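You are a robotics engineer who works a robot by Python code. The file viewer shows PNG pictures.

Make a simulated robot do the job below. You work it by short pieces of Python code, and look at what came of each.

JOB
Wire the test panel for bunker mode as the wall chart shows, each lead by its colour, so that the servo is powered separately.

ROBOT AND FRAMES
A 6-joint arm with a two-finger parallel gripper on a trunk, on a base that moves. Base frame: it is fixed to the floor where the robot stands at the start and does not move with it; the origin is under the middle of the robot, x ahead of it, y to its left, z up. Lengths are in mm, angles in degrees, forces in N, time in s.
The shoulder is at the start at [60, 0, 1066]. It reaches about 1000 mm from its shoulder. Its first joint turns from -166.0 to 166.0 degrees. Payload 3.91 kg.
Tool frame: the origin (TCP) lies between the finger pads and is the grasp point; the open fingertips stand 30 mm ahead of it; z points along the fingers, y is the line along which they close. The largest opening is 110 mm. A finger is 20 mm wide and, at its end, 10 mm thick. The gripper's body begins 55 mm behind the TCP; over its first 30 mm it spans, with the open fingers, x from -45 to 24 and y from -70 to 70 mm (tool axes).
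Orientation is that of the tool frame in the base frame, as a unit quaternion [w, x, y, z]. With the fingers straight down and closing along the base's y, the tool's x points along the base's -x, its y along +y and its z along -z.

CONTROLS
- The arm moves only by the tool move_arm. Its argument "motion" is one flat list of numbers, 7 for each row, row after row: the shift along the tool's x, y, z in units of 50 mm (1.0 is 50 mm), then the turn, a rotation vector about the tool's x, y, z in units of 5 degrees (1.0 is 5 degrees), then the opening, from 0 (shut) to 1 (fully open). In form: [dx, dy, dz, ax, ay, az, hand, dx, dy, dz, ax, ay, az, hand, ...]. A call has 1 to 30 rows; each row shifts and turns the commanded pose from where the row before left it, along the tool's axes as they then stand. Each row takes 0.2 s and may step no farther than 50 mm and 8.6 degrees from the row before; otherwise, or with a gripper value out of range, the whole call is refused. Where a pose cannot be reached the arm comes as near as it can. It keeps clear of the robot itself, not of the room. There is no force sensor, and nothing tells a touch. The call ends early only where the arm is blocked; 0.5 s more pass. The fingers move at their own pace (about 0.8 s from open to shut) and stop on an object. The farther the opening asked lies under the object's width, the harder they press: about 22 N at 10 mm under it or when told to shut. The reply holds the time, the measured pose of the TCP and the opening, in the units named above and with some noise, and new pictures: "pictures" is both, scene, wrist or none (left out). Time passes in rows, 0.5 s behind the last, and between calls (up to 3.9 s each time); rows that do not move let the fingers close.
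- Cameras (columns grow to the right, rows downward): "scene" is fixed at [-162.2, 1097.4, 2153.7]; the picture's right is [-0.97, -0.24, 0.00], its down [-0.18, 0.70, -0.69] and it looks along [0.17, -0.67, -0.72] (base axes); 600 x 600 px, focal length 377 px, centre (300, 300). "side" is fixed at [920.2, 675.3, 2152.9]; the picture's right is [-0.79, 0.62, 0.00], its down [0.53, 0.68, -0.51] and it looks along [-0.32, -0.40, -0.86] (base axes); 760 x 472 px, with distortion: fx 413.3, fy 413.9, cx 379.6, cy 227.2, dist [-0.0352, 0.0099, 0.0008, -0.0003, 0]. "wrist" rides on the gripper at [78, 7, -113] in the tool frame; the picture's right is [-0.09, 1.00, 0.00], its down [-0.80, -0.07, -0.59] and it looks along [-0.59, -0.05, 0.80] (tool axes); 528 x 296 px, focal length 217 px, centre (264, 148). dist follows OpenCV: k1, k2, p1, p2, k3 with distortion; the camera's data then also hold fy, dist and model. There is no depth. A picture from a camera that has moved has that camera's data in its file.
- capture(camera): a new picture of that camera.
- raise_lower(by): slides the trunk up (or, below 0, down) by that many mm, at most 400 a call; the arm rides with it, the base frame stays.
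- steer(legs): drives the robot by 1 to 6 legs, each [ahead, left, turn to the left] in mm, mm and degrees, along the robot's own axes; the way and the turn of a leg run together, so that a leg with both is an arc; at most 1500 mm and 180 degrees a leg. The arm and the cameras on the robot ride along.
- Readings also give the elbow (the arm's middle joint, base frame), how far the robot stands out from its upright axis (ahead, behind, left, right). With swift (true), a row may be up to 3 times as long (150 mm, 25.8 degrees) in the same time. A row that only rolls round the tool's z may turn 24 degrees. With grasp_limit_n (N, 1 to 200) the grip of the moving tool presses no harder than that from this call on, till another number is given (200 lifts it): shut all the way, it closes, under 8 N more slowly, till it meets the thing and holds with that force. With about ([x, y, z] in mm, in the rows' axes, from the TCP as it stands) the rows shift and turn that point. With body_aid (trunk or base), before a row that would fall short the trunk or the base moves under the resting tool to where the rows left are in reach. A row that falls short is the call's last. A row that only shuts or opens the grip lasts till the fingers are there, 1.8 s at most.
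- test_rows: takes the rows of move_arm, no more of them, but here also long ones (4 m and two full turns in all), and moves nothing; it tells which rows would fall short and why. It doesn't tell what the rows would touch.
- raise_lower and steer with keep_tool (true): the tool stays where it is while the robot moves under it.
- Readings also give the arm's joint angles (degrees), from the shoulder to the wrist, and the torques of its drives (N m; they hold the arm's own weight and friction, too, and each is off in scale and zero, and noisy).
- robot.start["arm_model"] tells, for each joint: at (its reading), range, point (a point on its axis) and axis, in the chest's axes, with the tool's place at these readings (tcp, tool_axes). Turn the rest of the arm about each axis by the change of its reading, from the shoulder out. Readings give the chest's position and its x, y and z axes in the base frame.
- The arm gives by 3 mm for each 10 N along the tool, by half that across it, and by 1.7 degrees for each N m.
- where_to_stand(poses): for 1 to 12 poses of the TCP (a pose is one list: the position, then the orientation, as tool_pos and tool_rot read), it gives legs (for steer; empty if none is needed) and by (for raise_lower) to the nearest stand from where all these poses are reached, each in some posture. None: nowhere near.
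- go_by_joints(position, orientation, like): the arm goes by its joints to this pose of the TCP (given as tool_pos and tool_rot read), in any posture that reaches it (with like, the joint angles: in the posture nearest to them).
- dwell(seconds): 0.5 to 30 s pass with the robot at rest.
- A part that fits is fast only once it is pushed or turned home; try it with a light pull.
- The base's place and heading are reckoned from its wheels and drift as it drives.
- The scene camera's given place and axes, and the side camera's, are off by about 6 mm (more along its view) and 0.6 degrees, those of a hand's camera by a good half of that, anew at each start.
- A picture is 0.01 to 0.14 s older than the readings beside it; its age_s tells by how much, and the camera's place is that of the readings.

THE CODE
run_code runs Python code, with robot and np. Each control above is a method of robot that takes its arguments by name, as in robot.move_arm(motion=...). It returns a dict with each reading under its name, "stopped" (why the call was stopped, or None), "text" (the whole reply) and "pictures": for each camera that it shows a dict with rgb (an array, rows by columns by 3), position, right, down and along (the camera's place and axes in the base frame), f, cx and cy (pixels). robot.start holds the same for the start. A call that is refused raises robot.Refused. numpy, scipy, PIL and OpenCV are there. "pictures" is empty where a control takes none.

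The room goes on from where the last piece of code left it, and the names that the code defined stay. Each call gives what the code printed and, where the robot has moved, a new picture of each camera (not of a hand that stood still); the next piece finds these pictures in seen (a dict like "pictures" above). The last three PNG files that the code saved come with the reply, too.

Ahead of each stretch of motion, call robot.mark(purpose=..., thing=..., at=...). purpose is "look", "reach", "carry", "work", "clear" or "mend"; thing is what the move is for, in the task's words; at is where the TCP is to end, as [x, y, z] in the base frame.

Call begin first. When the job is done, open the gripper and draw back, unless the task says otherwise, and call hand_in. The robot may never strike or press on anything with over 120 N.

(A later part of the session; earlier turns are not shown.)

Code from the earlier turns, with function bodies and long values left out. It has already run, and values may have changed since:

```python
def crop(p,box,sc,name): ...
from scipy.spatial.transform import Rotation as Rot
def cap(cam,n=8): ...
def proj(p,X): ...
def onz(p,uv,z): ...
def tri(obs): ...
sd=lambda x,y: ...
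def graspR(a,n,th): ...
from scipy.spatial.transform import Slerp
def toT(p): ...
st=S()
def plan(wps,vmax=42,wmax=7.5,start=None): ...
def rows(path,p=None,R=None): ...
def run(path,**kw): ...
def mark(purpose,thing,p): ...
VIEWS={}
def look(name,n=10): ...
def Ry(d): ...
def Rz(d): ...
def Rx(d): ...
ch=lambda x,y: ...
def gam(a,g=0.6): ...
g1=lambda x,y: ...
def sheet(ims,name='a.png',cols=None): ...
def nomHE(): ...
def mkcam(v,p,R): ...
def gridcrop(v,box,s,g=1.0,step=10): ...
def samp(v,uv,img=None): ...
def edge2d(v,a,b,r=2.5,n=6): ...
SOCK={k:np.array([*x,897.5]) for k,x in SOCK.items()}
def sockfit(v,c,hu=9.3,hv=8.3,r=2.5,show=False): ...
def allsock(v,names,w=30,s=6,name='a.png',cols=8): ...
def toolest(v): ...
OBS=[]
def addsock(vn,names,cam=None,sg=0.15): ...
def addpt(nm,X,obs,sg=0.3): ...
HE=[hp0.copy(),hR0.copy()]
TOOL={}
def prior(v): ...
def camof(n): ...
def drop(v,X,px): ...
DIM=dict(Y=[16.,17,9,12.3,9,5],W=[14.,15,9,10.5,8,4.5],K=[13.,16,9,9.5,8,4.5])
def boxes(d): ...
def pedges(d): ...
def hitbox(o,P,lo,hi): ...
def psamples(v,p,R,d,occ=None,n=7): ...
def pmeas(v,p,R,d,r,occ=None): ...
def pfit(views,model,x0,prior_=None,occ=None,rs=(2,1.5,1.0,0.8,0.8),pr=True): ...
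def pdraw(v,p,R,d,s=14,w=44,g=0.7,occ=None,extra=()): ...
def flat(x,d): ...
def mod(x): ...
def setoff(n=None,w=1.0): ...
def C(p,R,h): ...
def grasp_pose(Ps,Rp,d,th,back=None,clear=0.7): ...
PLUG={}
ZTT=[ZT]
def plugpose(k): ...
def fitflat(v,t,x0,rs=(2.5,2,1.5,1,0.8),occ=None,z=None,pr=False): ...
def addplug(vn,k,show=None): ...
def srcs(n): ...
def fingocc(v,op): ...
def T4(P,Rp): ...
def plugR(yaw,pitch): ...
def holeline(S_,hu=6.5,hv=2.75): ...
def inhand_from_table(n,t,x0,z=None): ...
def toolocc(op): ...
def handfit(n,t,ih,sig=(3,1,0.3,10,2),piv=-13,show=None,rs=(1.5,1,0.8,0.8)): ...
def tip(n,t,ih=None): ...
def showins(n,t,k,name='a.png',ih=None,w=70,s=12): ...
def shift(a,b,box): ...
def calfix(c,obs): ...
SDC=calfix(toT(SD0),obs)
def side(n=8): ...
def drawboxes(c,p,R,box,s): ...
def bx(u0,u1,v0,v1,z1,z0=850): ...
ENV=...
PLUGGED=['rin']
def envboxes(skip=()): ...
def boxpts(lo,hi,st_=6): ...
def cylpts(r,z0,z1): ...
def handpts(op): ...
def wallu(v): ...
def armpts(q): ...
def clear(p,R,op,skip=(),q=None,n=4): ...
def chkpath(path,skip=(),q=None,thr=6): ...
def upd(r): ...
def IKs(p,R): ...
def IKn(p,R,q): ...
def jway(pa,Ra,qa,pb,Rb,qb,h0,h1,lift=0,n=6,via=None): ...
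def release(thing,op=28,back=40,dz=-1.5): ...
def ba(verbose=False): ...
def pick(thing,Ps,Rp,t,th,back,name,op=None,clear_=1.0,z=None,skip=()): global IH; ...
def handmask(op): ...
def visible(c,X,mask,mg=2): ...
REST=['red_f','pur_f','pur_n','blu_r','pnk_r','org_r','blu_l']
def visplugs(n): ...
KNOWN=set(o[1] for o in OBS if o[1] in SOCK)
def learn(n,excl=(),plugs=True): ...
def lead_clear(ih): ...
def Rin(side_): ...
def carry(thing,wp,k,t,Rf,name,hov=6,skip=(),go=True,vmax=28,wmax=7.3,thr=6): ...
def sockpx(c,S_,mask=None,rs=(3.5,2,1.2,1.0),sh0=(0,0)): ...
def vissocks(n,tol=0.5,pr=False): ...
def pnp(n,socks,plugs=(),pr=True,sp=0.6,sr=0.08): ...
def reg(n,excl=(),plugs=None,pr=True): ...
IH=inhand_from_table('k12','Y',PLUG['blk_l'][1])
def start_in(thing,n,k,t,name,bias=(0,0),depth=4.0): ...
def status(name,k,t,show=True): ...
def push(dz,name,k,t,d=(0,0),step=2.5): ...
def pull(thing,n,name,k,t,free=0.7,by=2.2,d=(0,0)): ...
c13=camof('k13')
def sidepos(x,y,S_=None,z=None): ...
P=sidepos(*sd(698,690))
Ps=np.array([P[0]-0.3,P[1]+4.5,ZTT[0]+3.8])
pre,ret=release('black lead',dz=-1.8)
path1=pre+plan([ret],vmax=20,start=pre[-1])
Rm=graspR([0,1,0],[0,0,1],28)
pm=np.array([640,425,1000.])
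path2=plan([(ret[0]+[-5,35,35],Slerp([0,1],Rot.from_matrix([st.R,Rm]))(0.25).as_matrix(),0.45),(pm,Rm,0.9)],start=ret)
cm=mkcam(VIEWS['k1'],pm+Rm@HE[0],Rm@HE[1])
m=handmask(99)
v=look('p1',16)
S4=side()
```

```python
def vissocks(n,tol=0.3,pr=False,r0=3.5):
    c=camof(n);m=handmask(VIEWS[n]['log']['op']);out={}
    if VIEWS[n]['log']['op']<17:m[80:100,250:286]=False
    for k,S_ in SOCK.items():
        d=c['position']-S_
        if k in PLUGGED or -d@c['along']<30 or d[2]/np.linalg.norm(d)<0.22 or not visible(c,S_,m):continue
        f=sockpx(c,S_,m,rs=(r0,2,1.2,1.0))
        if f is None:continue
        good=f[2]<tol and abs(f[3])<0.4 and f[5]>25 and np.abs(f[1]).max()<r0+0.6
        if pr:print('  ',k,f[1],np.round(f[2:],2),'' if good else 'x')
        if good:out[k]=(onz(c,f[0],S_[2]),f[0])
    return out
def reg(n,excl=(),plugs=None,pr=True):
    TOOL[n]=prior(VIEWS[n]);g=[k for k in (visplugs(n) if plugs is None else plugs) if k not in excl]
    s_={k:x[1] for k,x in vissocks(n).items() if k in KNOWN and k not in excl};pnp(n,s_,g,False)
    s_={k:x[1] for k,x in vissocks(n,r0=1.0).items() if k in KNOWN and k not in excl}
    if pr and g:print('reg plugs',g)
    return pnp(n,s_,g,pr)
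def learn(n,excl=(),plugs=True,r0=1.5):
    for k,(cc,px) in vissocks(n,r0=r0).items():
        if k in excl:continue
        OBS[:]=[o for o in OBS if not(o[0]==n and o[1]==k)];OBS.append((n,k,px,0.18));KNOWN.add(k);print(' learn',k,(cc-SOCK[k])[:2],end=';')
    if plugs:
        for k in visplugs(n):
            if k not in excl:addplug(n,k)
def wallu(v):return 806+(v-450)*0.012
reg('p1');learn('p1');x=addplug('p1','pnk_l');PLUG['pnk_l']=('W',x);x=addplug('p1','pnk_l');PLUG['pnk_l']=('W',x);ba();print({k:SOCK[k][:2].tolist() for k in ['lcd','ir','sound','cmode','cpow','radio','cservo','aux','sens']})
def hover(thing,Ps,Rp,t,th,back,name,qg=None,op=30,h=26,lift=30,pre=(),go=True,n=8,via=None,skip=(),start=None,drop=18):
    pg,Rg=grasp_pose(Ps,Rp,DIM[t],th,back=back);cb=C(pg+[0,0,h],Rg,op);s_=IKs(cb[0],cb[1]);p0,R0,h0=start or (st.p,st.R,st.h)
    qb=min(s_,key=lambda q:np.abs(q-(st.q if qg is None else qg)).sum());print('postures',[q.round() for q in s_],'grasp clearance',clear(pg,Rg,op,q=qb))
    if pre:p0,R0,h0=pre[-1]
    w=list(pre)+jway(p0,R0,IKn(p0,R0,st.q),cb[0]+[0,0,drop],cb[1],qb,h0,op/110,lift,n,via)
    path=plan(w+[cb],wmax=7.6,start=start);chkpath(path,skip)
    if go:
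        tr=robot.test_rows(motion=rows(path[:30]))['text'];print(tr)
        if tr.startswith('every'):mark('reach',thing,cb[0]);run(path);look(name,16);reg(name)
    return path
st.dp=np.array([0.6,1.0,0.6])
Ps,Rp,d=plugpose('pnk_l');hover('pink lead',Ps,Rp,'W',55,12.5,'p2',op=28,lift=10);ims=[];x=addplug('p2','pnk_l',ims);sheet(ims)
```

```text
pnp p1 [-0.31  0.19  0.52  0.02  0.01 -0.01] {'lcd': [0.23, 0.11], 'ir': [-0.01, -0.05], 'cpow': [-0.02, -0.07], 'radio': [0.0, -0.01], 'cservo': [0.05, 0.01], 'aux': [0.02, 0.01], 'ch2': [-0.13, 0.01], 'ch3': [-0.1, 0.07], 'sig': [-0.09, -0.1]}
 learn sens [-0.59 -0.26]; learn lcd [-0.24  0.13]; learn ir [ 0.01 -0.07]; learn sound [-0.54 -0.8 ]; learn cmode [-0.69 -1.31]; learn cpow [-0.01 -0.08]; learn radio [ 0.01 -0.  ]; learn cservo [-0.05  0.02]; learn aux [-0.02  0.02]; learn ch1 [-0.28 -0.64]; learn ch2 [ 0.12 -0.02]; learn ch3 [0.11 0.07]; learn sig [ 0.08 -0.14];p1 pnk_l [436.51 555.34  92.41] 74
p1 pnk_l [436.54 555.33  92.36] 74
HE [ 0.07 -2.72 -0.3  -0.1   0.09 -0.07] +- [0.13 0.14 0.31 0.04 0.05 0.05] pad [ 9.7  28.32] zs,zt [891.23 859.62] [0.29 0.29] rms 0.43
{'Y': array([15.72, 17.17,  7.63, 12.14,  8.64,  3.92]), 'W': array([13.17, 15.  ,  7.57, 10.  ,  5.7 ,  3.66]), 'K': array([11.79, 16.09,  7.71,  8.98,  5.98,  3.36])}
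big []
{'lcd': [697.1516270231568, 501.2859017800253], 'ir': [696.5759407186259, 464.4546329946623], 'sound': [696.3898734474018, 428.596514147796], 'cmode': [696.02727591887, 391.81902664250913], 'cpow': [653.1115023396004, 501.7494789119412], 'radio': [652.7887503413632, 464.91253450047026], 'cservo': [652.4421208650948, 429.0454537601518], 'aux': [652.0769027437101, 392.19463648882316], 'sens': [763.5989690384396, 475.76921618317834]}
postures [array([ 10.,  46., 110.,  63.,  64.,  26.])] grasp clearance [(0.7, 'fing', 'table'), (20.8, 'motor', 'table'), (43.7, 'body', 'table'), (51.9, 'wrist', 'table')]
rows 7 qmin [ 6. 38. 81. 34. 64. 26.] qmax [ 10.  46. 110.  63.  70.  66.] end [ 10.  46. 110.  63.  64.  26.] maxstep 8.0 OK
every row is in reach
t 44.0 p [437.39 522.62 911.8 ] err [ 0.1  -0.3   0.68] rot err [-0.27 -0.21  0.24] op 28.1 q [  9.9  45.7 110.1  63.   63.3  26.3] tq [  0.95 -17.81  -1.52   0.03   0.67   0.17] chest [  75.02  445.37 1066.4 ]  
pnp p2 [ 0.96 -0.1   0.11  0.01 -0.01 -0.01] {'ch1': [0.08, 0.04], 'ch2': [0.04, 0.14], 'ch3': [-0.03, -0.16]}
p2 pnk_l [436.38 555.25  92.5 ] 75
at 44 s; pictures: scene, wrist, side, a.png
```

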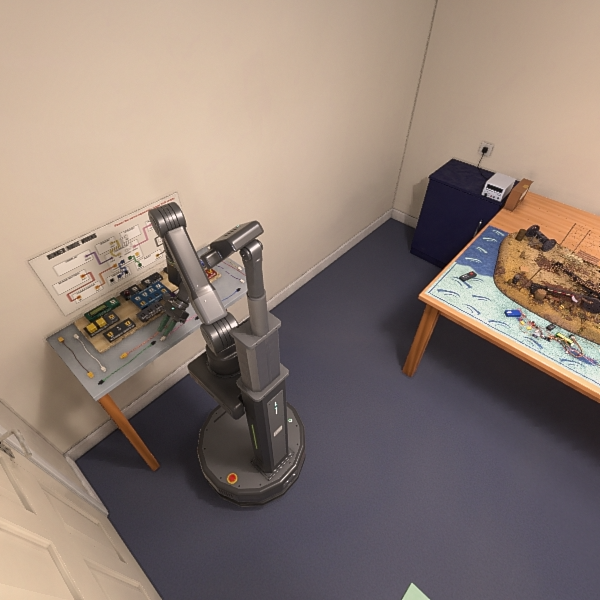

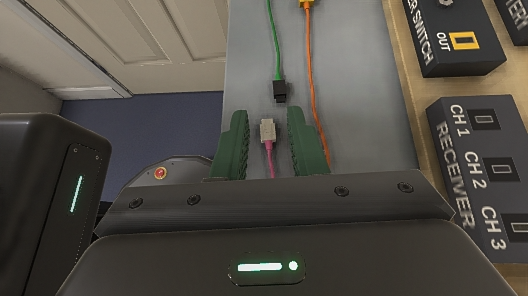

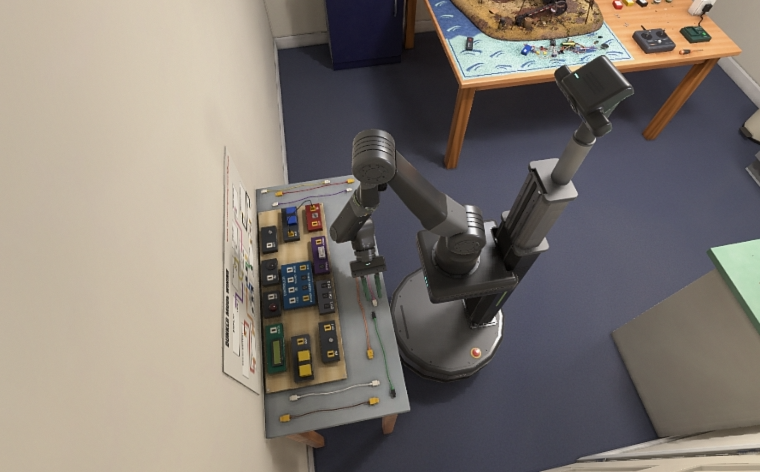

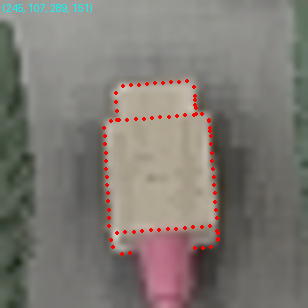

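```python
PLUG['grn_r']=('K',np.array([*onz(camof('p2'),(280.5,97),866)[:2],-90]));x=addplug('p2','grn_r');PLUG['grn_r']=('K',x);REST.append('grn_r');REST.remove('pnk_r')
for k,(cc,px) in vissocks('p2').items():print(k,cc-SOCK[k])
learn('p2',r0=3);PLUG['pnk_l']=('W',np.array([436.4,555.3,92.5]))
setoff('p2')
def grab(thing,key,th,back,name,**kw):
    global IH
    Ps,Rp,d=plugpose(key);t=PLUG[key][0]
    if key in REST:REST.remove(key)
    pg,Rg=pick(thing,Ps,Rp,t,th,back,name,**kw);p,R=reg(name);print('corner',p+R@[-10,0,30],p-pg)
    IH=inhand_from_table(name,t,PLUG[key][1]);print(IH[0],Rot.from_matrix(IH[1]).as_euler('yxz',degrees=True),'finger over shoulder',lead_clear(IH))
    ims=[];handfit(name,t,IH,show=ims);sheet(ims)
grab('pink lead','pnk_l',57,11.9,'p3')
```

```text
p2 grn_r [448.67 584.17 -86.47] 92
swout [ 0.75 -1.2   0.  ]
ch1 [-0.04  0.01  0.  ]
ch2 [-0.    0.09  0.  ]
ch3 [-0.02 -0.09  0.  ]
 learn swout [ 0.75 -1.2 ]; learn ch1 [-0.04  0.01]; learn ch2 [-0.    0.09]; learn ch3 [-0.02 -0.09];offset [ 1.71 -0.52  0.06] [-0.26 -0.23  0.21]
grasp clearance [(1.0, 'fing', 'table'), (18.0, 'motor', 'table'), (41.4, 'body', 'table'), (47.7, 'wrist', 'table')]
rows 5 qmin [ 10.  48. 109.  64.  64.  21.] qmax [ 11.  52. 110.  65.  64.  24.] end [ 11.  52. 109.  65.  64.  21.] maxstep 2.0 OK
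t 45.7 p [436.06 524.28 884.4 ] err [-0.02  0.04 -0.88] rot err [ 0.22 -0.22 -0.03] op 12.1 q [ 10.9  51.8 109.   65.5  63.8  20.7] tq [  0.96 -18.57  -0.38  -0.26   0.54   0.19] chest [  75.02  445.37 1066.4 ]  
true-target [-0.12  0.6  -1.15]
pnp p3 [-0.45  1.47  0.41  0.01 -0.02  0.05] {'swout': [-0.05, -0.11]}
corner [436.42 545.69 860.05] [-0.57  2.07 -0.74]
fit [435.77 556.3   91.62] +- [0.07 0.07 0.43] n [78] rms 0.76
[-1.46 -0.22 37.16] [-122.51    0.57 -179.62] finger over shoulder -0.12462801207682626
fit [ 0.02  0.13 -0.15 -0.39 -0.22] +- [0.2  0.08 0.35 0.91 0.44] n [80] rms 0.61
at 46 s; pictures: scene, wrist, side, a.png
```

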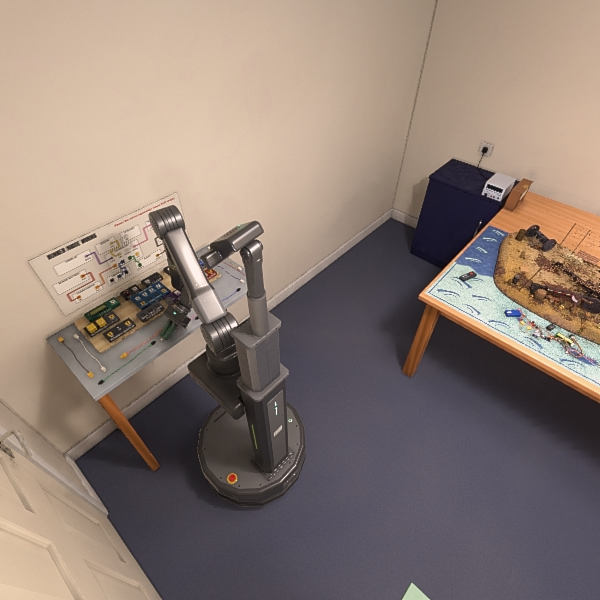

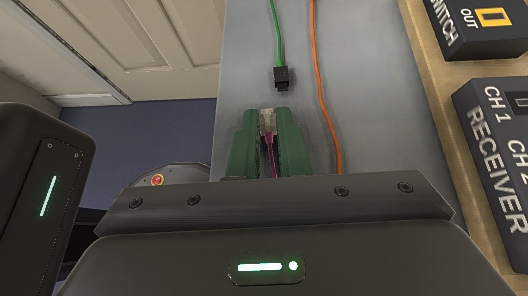

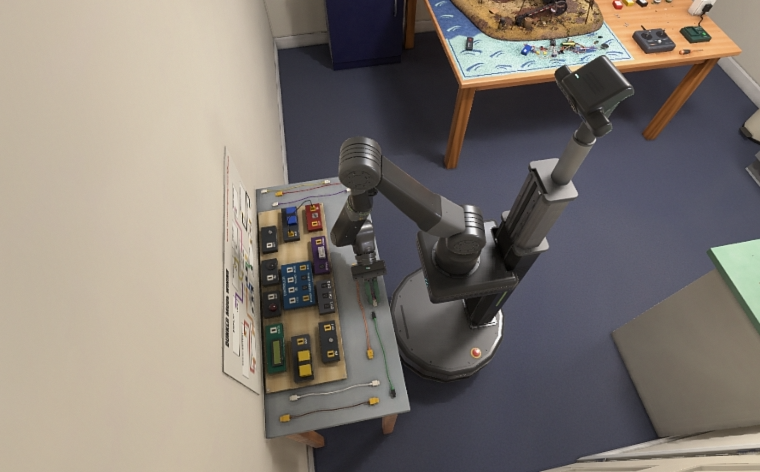

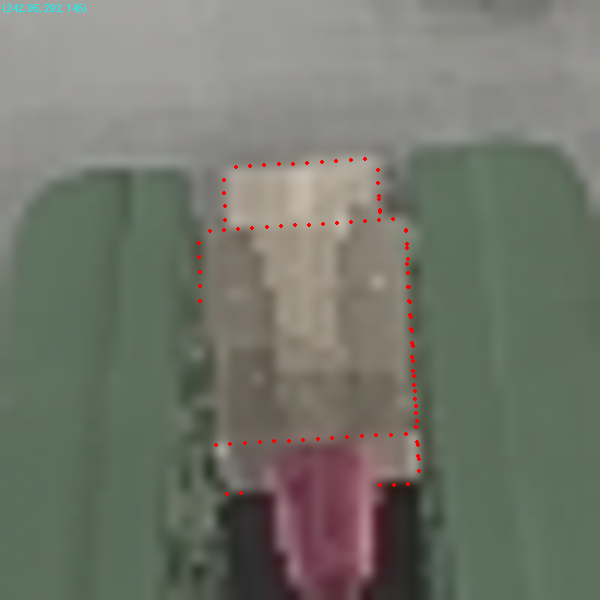

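```python
R0p=st.R@IH[1];Rtop=Ry(-40)@Rin(1);sl=Slerp([0,1],Rot.from_matrix([plugR(92,0),Rtop]));Rt=lambda t:sl(t).as_matrix()
wp=[((438,548,890),Rt(0.03)),((462,480,1005),Rt(0.4)),((500,410,1100),Rt(0.85)),((522,378,1128),Rt(1))]
path=plan([C(*T4(P,R_),0) for P,R_ in wp],vmax=32);chkpath(path);tr=robot.test_rows(motion=rows(path))['text'];print(tr)
mark('carry','pink lead',path[-1][0]);run(path)
look('p4',10);S4=side();crop(gam(S4['rgb'],0.8),(290,190,420,320),8,'a.png')
SC=toT(cap('scene',8));crop(gam(SC['rgb'],0.8),(120,210,250,350),8,'b.png')
```

```text
rows 14 qmin [-22.  -1. 110. -63.  35.  24.] qmax [ 11.  47. 124.  64.  63. 165.] end [-21.   3. 124. -63.  50. 165.] maxstep 17.0 OK
every row is in reach
t 49.5 p [ 501.21  400.59 1151.3 ] err [-0.12  0.88 -0.6 ] rot err [ 0.05 -0.3   0.47] op 12.0 q [-21.1   3.1 124.1 -63.9  49.4 165.5] tq [ 1.32 -7.09 -7.69 -1.12  0.14  0.31] chest [  72.62  446.48 1065.6 ]
at 52 s; pictures: scene, wrist, side, a.png, b.png
```

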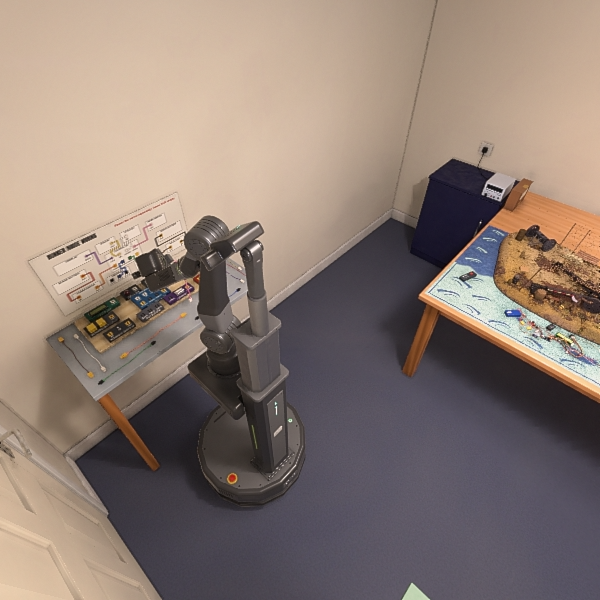

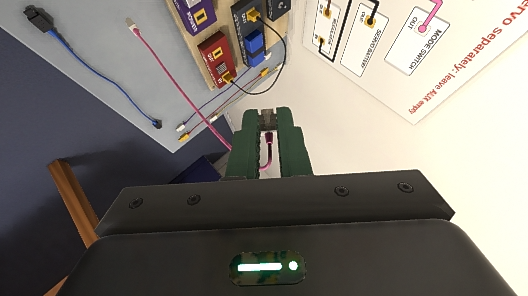

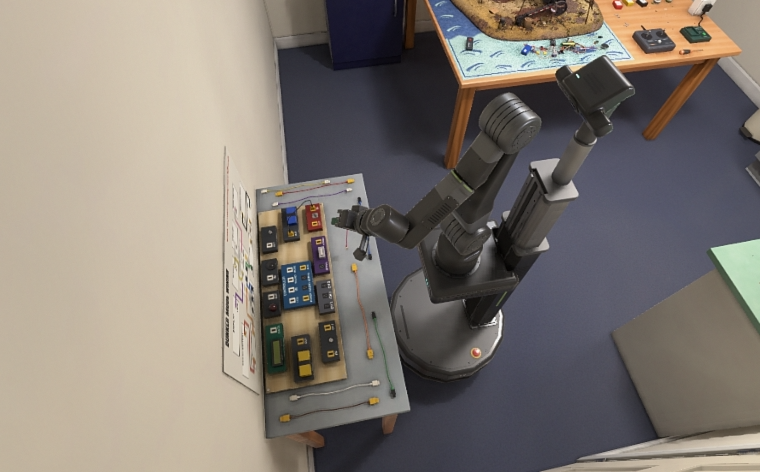

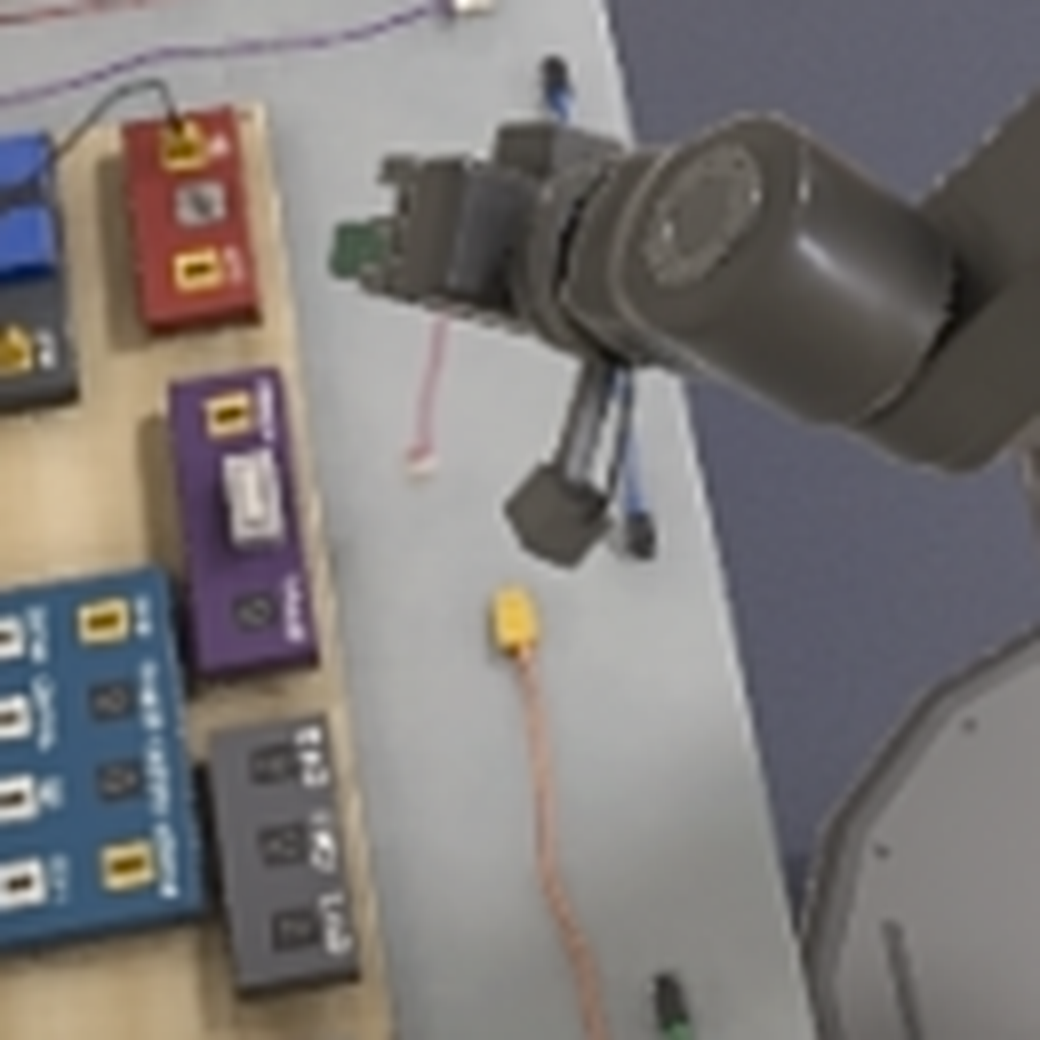

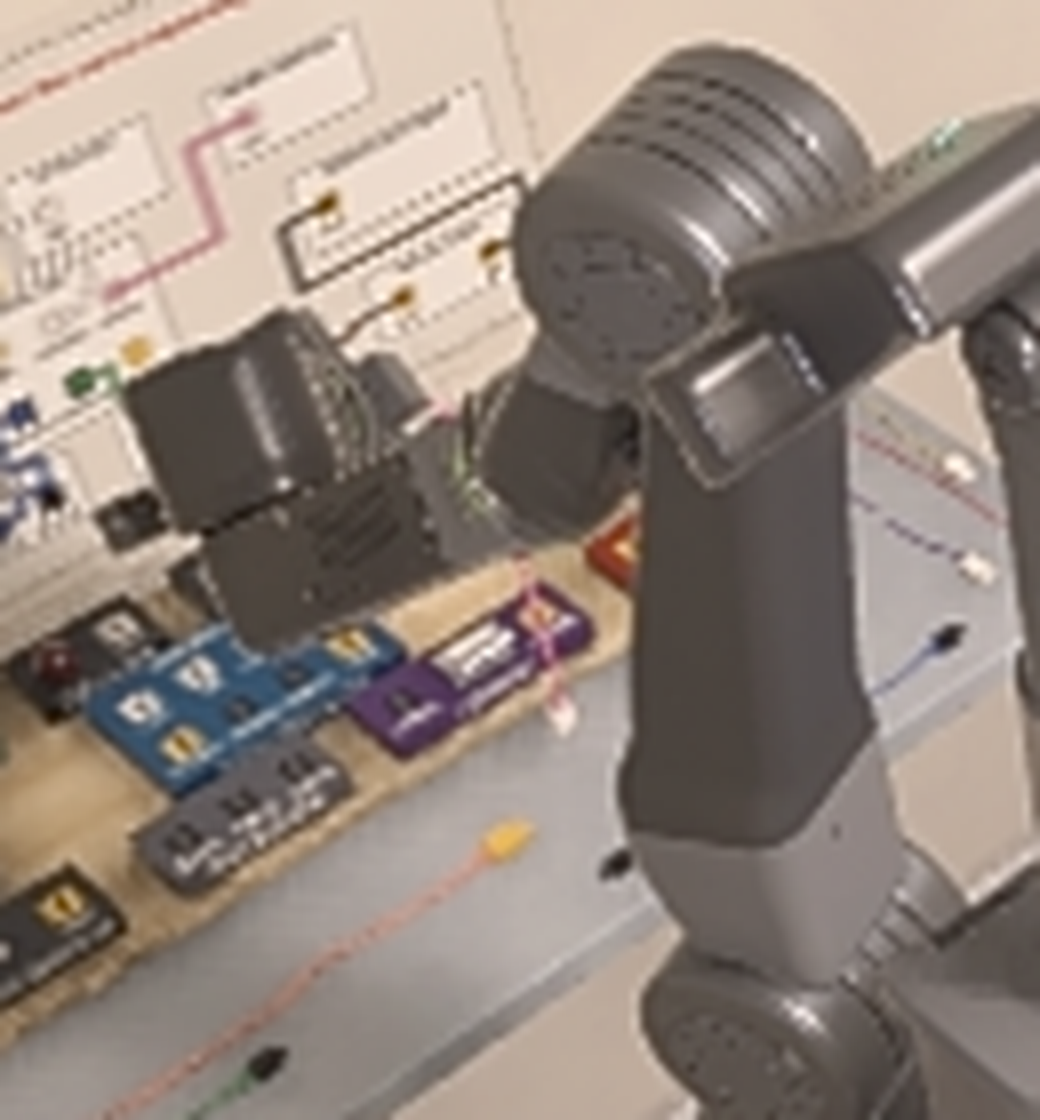

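```python
reg('p4');c=camof('p4');sheet([gridcrop(VIEWS['p4'],(112,6,152,46),14),gridcrop(VIEWS['p4'],(200,0,300,100),6)])
XA,e=tri([(c,(131,24)),(SDC,(290+421/8,190+467/8))]);print(XA,e)
print('loop top',tri([(c,(286,55)),(SDC,(290+110/8,190+100/8))]))
```

```text
pnp p4 [-0.39  0.66 -0.69  0.07  0.05 -0.  ] {'spow': [-0.1, -0.1], 'rout': [-0.1, 0.02]}
[508.59 286.97 786.93] [3.054134959952328, 3.0541349599524588]
loop top (array([ 626.06,  258.58, 1034.36]), [28.284129435751435, 28.28412943575132])
at 52 s; pictures: a.png
```

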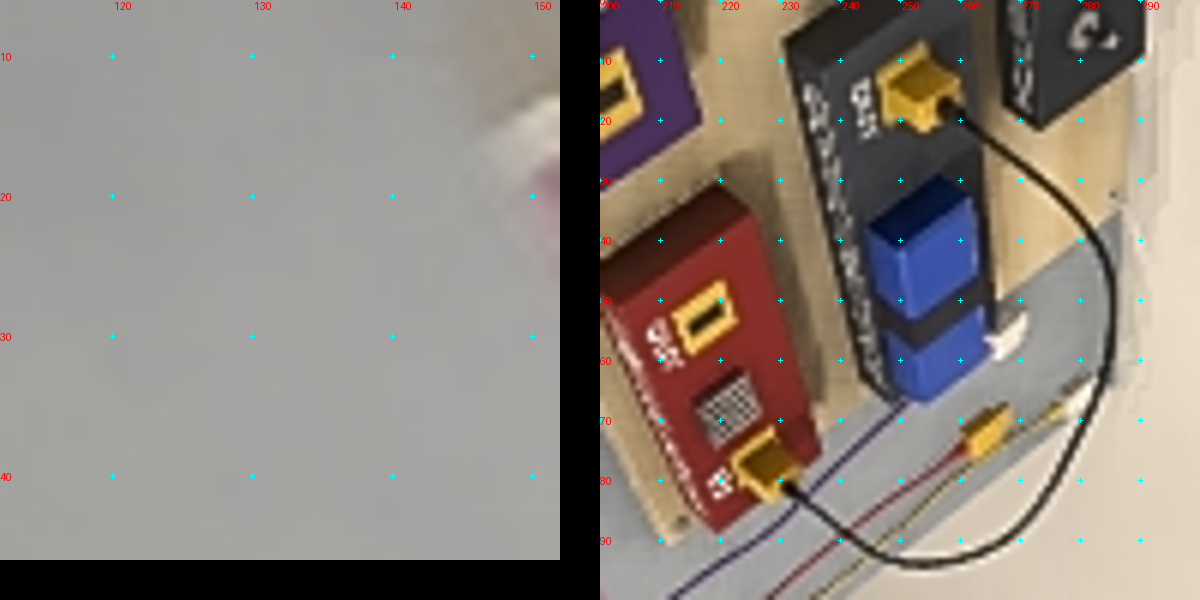

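```python
print('first',tri([(c,(150,17)),(SDC,(290+421/8,190+467/8))]))
v=look('p5',10);TOOL['p5']=TOOL['p4'];S4=side();sheet([gridcrop(v,(110,0,180,50),10),gridcrop(dict(rgb=S4['rgb']),(325,225,375,275),10)])
```

```text
first (array([510.53, 384.3 , 962.92]), [0.4757221333286839, 0.4757221333286901])
at 54 s; pictures: a.png
```

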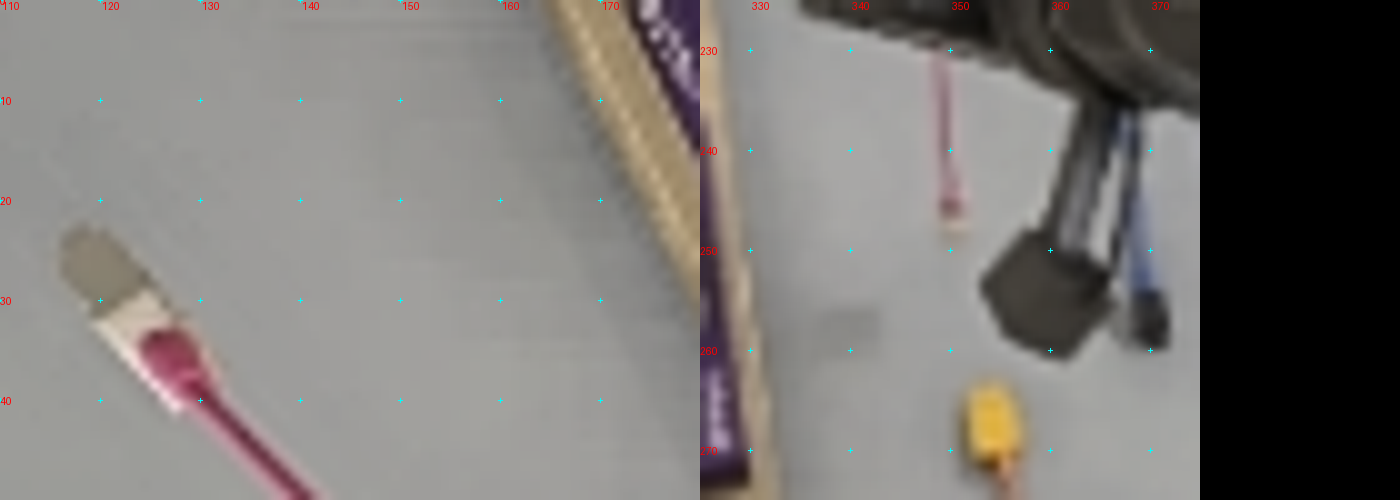

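```python
print(tri([(camof('p5'),(125,35)),(SDC,(350,246))]))
ims=[]
for i in range(6):
    v=cap('wrist',6);ims.append(gridcrop(v,(105,0,175,55),6))
    if i<5:robot.dwell(seconds=0.5)
sheet(ims,cols=3)
```

```text
(array([483.51, 347.42, 903.87]), [0.7664944954926238, 0.7664944954926124])
at 56 s; pictures: scene, wrist, side, a.png
```

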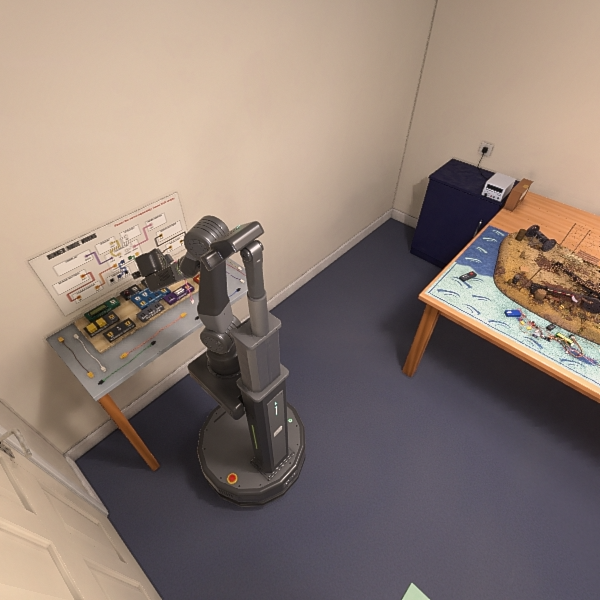

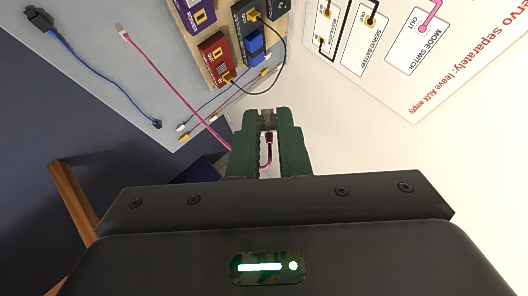

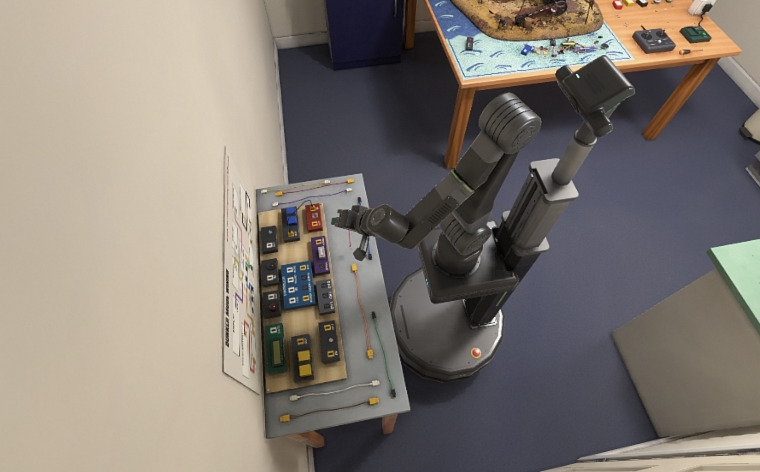

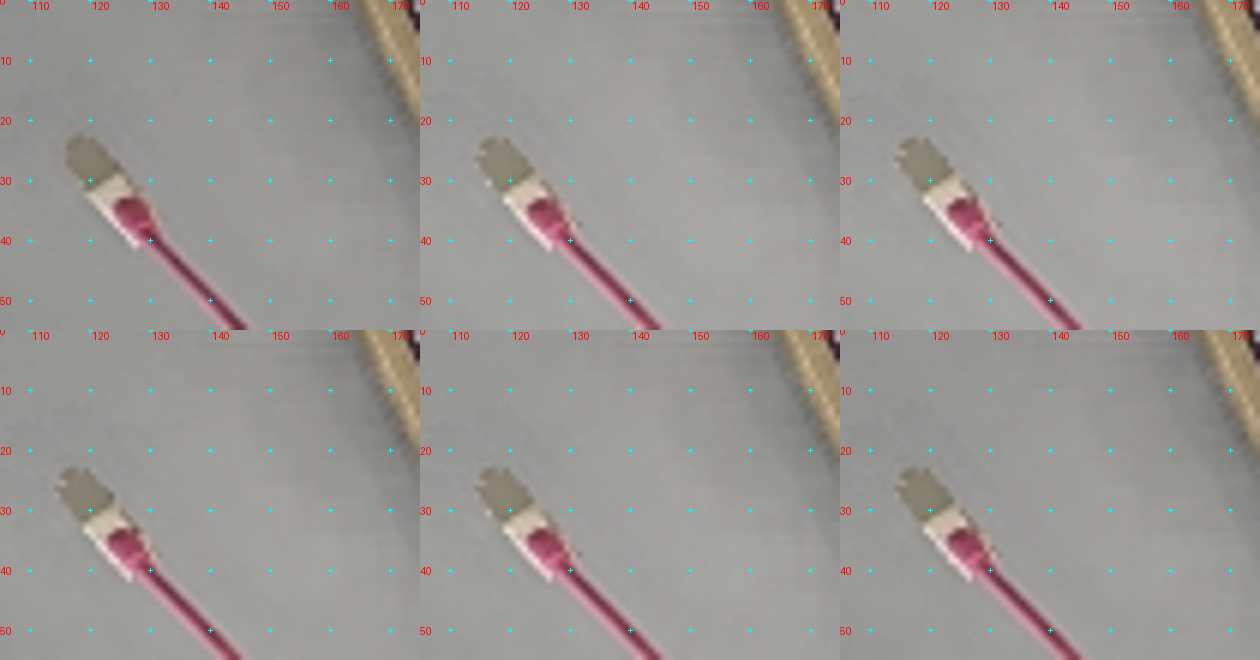

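```python
wp=[((503,388,1104),Ry(-36)@Rin(1)),((545,385,1083),Ry(-26)@Rin(1)),((605,385,1040),Ry(-18)@Rin(1))]
path=plan([C(*T4(P,R_),0) for P,R_ in wp],vmax=12);chkpath(path)
pe,Re,_=path[-1];print(proj(mkcam(VIEWS['k1'],pe+Re@HE[0],Re@HE[1]),[[465,355,870]]))
mark('carry','pink lead',pe);run(path)
v=look('p6',10);S4=side();crop(gam(S4['rgb'],0.8),(310,220,390,290),10,'a.png')
```

```text
rows 16 qmin [-24.   3. 105. -63.  50. 142.] qmax [-17.  26. 126. -46.  54. 166.] end [-17.  26. 105. -46.  54. 142.] maxstep 3.0 OK
[[109.48  51.46]]
t 60.4 p [ 595.13  407.21 1070.2 ] err [0.44 0.49 0.94] rot err [-0.26 -0.29  0.36] op 12.0 q [-17.2  26.2 104.9 -46.5  53.4 142.2] tq [  0.96 -15.84  -7.18  -1.15   0.1    0.18] chest [  73.03  446.13 1066.6 ]
at 61 s; pictures: scene, wrist, side, a.png
```

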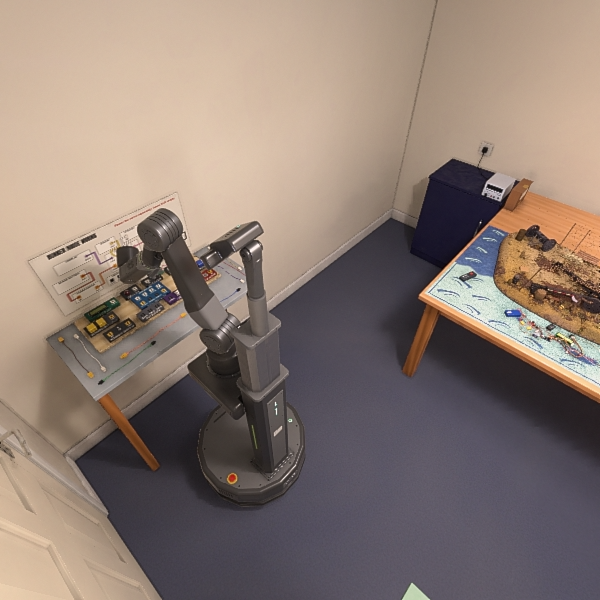

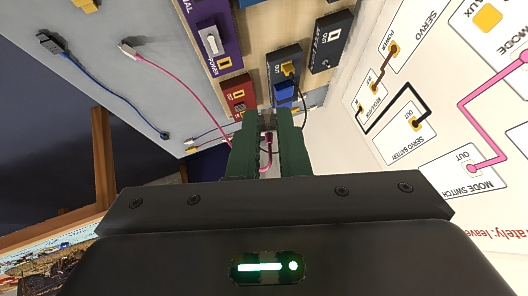

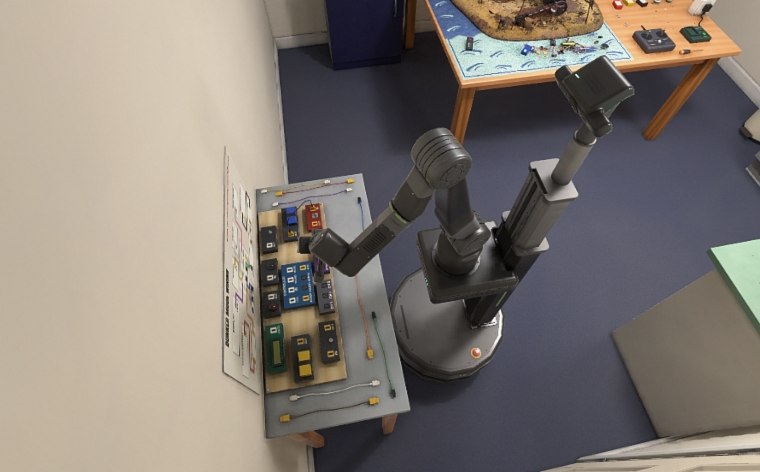

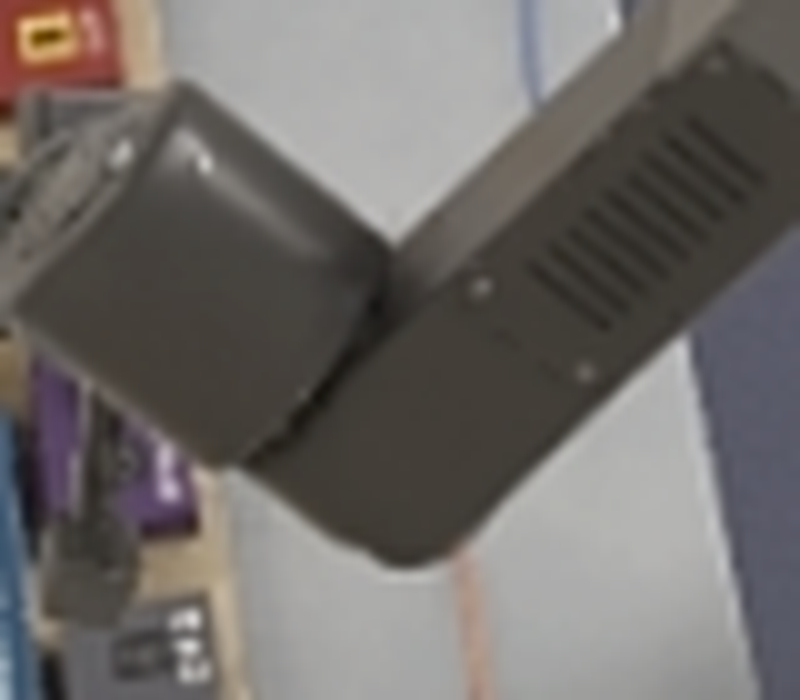

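```python
v=look('p7',12);reg('p7');c=camof('p7');X=onz(c,(127,48),ZTT[0]+6);print(X)
def edgeR(yaw,pitch=0,roll=90):return Rz(yaw)@Ry(pitch)@Rx(roll)
d=DIM['W'];ims=[gridcrop(v,(105,28,149,72),14,0.8)]
def restfit(c,t,x0,z=None,sig=(6,6,15,10,10),rs=(3,2,1.5,1,0.8),views=None,occ=None):
    """plug resting on the plane z: x=(u,v,yaw,pitch,roll)"""
    d=DIM[t];z=ZTT[0] if z is None else z;Vx=np.array([[(lo,hi)[i][0],(lo,hi)[j][1],(lo,hi)[k][2]] for lo,hi in boxes(d) for i in(0,1) for j in(0,1) for k in(0,1)]);x0=np.array(x0,float);views=views or [c]
    def mod(x):R=edgeR(*x[2:]);return [(np.array([x[0],x[1],z-(Vx@R.T)[:,2].min()]),R,d)]*len(views)
    x=pfit(views,mod,x0,lambda x:(x-x0)/np.array(sig),occ,rs);return x,mod(x)[0]
for roll in(0,90):
    x,m=restfit(c,'W',[X[0]-3,X[1],185,0,roll]);ims.append(pdraw(c,*m))
sheet(ims)
```

```text
pnp p7 [-0.26  0.99 -1.53  0.08  0.02 -0.01] {'mode': [-0.04, -0.03], 'spow': [-0.05, -0.18], 'rout': [-0.06, -0.01]}
[484.64 350.39 865.62]
fit [484.79 350.9  199.54   5.13  13.93] +- [0.2  0.2  1.25 1.28 2.09] n [41] rms 0.9
fit [483.22 352.47 170.71   8.09  98.18] +- [0.22 0.16 1.38 1.81 1.3 ] n [47] rms 0.84
at 65 s; pictures: a.png
```

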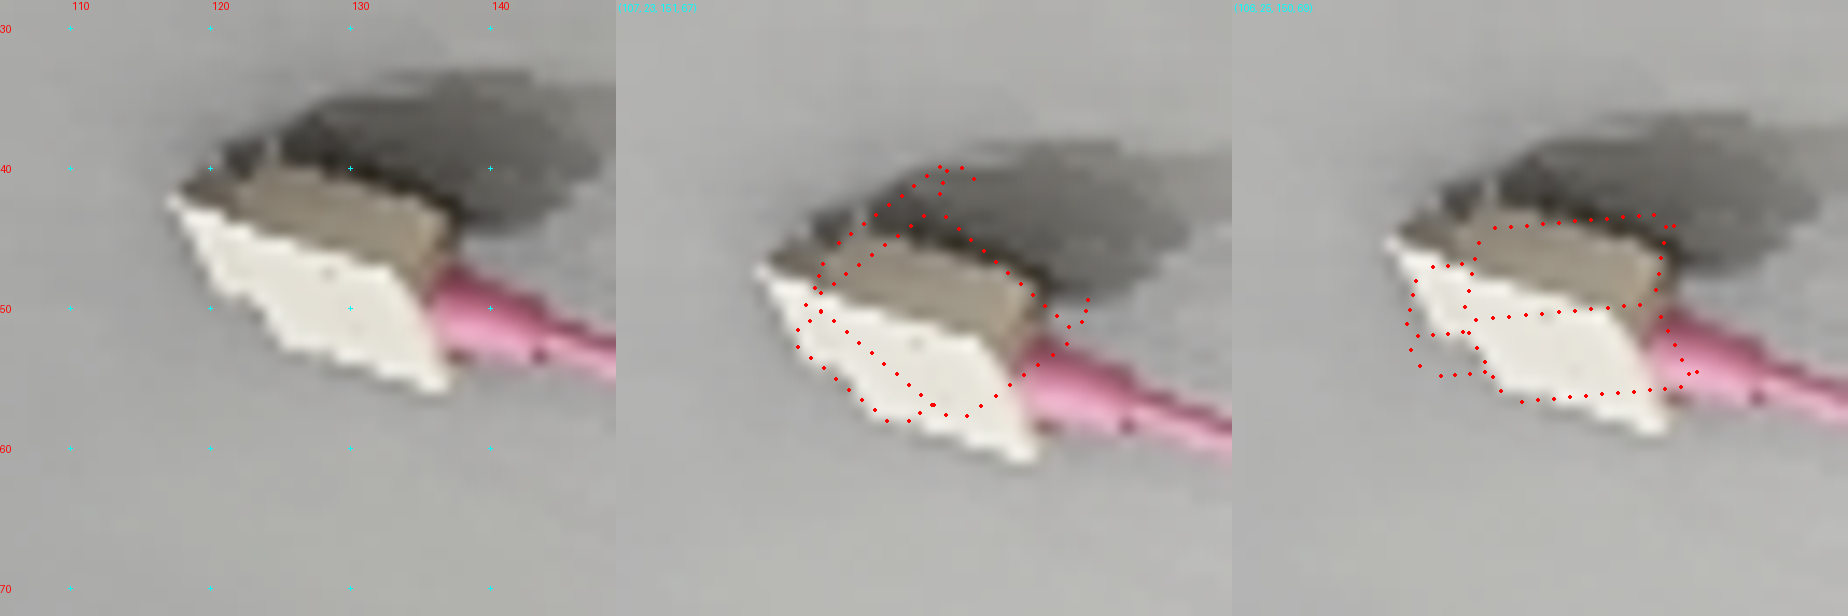

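```python
st.dp=np.array([0.5,2.0,0.6]);st.dr=np.radians([-0.25,-0.2,0.25])
path=carry('pink lead',[((665,390,975),Ry(-7)@Rin(1))],'cmode','W',Rin(1),'p8',hov=7,vmax=22)
handfit('p8','W',IH)
```

```text
rows 10 qmin [-17.  29.  80. -45.  54. 125.] qmax [-14.  54. 102. -35.  62. 140.] end [-14.  54.  80. -36.  61. 125.] maxstep 4.0 OK
every row is in reach
t 66.9 p [696.83 411.95 934.5 ] err [0.43 0.94 0.62] rot err [-0.14 -0.16  0.24] op 12.0 q [-14.   53.2  80.1 -36.2  61.3 125.5] tq [  0.86 -25.68  -5.9   -1.19   0.27   0.27] chest [  74.49  446.79 1065.9 ]  
pnp p8 [-0.32  1.46 -0.08 -0.06  0.03 -0.09] {'mode': [-0.11, 0.03], 'sound': [0.07, -0.08], 'radio': [0.09, -0.01], 'cservo': [0.02, 0.02], 'aux': [-0.06, -0.09], 'ch3': [0.01, 0.01], 'sig': [-0.14, -0.09], 'spow': [-0.15, 0.22], 'rout': [0.11, 0.14]}
tip [0.03 0.42 6.51]
p8 cam [ 0.76 -1.45 -0.33  0.04 -0.12  0.08] read [-0.12 -1.46  0.5   0.07  0.06  0.09] 
    fk [-0.61 -1.24  1.78  0.05 -0.09  0.13] cmd [-0.55 -2.4  -0.13  0.21  0.22 -0.15]
fit [-0.37  0.13 -0.05 -0.69  0.1 ] +- [0.18 0.09 0.3  0.66 0.63] n [59] rms 0.55
at 67 s; pictures: scene, wrist, side, a.png
```

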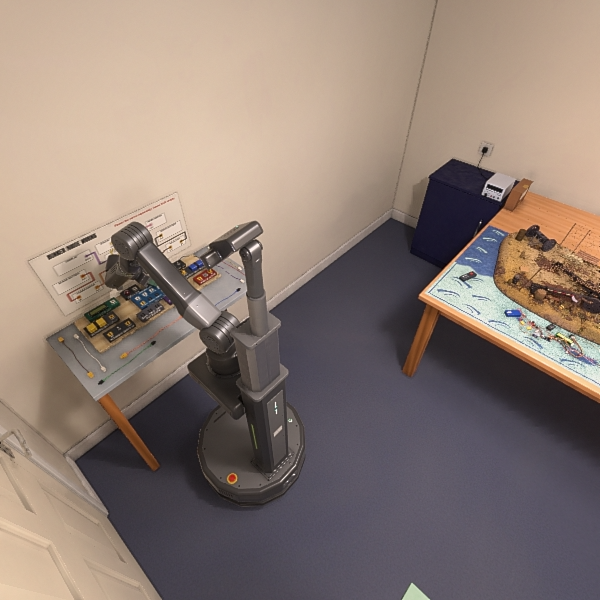

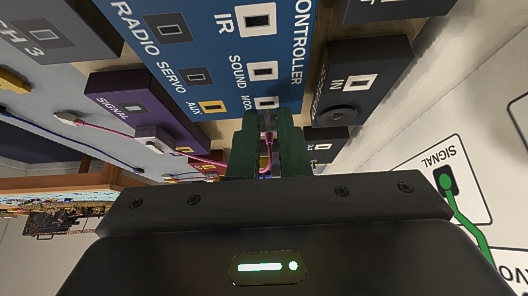

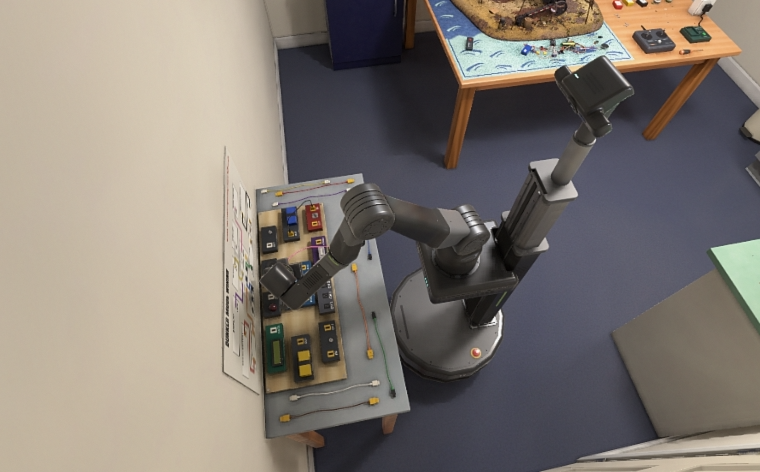

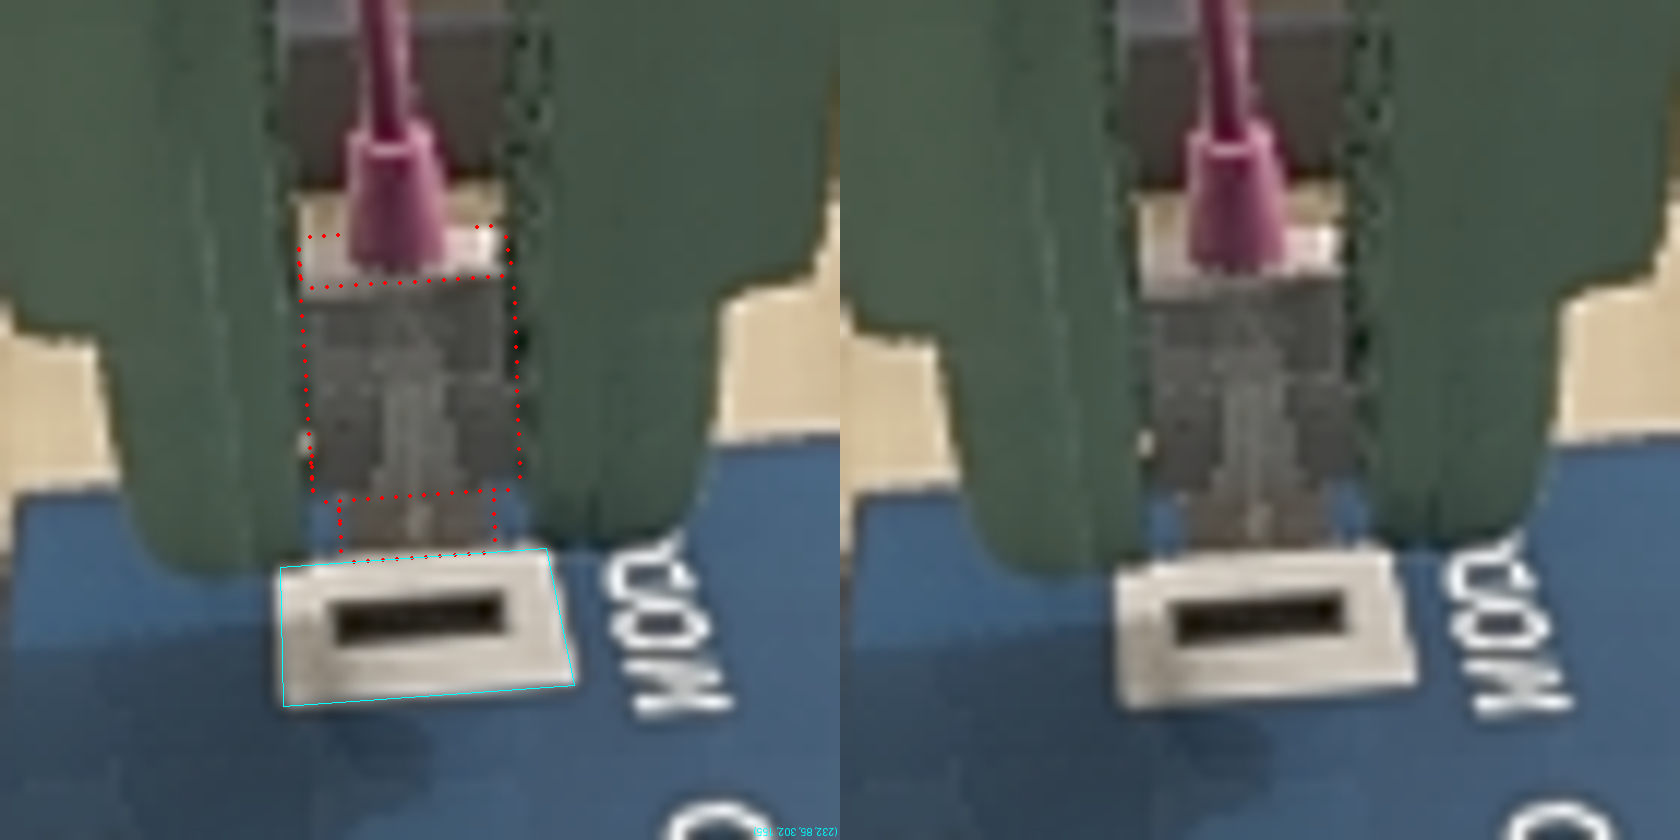

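```python
learn('p8',r0=2.5,plugs=False);TOOL['p3']=prior(VIEWS['p3']);learn('p3',r0=3.5);addplug('p3','grn_r');ba()
IH=inhand_from_table('p3','W',PLUG['pnk_l'][1]);print(IH[0],lead_clear(IH),tip('p8','W')-SOCK['cmode'],SOCK['spk'])
start_in('pink lead','p8','cmode','W','p9',depth=3.5)
```

```text
learn spk [-0.51 -0.4 ]; learn mode [0.16 0.06]; learn sound [-0.05 -0.07]; learn radio [-0.05  0.  ]; learn cservo [-0.01 -0.  ]; learn aux [ 0.03 -0.15]; learn ch3 [-0.01  0.01]; learn spow [0.46 0.67]; learn rout [0.11 0.77]; learn swout [-0.08 -2.29];p3 grn_r [448.69 583.63 -86.31] 105
HE [ 0.13 -2.7  -0.45 -0.08  0.07 -0.08] +- [0.12 0.13 0.26 0.04 0.04 0.05] pad [ 9.71 28.15] zs,zt [891.29 859.65] [0.26 0.26] rms 0.43
{'Y': array([15.72, 17.16,  7.63, 12.14,  8.63,  3.91]), 'W': array([13.16, 15.01,  7.57, 10.  ,  5.7 ,  3.66]), 'K': array([11.79, 16.09,  7.71,  8.97,  5.97,  3.35])}
big []
fit [436.16 554.84  91.64] +- [0.07 0.07 0.42] n [79] rms 0.79
[-1.5  -0.22 37.09] -0.19871257729074723 [0.05 0.33 6.42] [762.92 407.84 891.29]
t 68.2 p [696.71 413.25 926.  ] err [0.36 2.56 2.04] rot err [-0.46 -0.26  0.17] op 12.0 q [-14.   54.1  80.2 -36.6  60.7 126.3] tq [  0.9  -21.82  -5.24  -0.53  -0.08   0.23] chest [  73.95  446.96 1066.  ]  
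pnp p9 [-0.27  0.79 -0.11  0.02  0.02 -0.01] {'spk': [-0.05, -0.0], 'mode': [0.11, -0.07], 'sound': [0.14, -0.0], 'radio': [0.01, -0.04], 'cservo': [0.01, 0.04], 'aux': [-0.07, -0.03], 'ch3': [0.02, 0.07], 'sig': [-0.24, -0.07]}
tip [ 0.13  0.35 -2.14] lag [0.6  2.61 1.32]
at 68 s; pictures: scene, wrist, side, a.png
```

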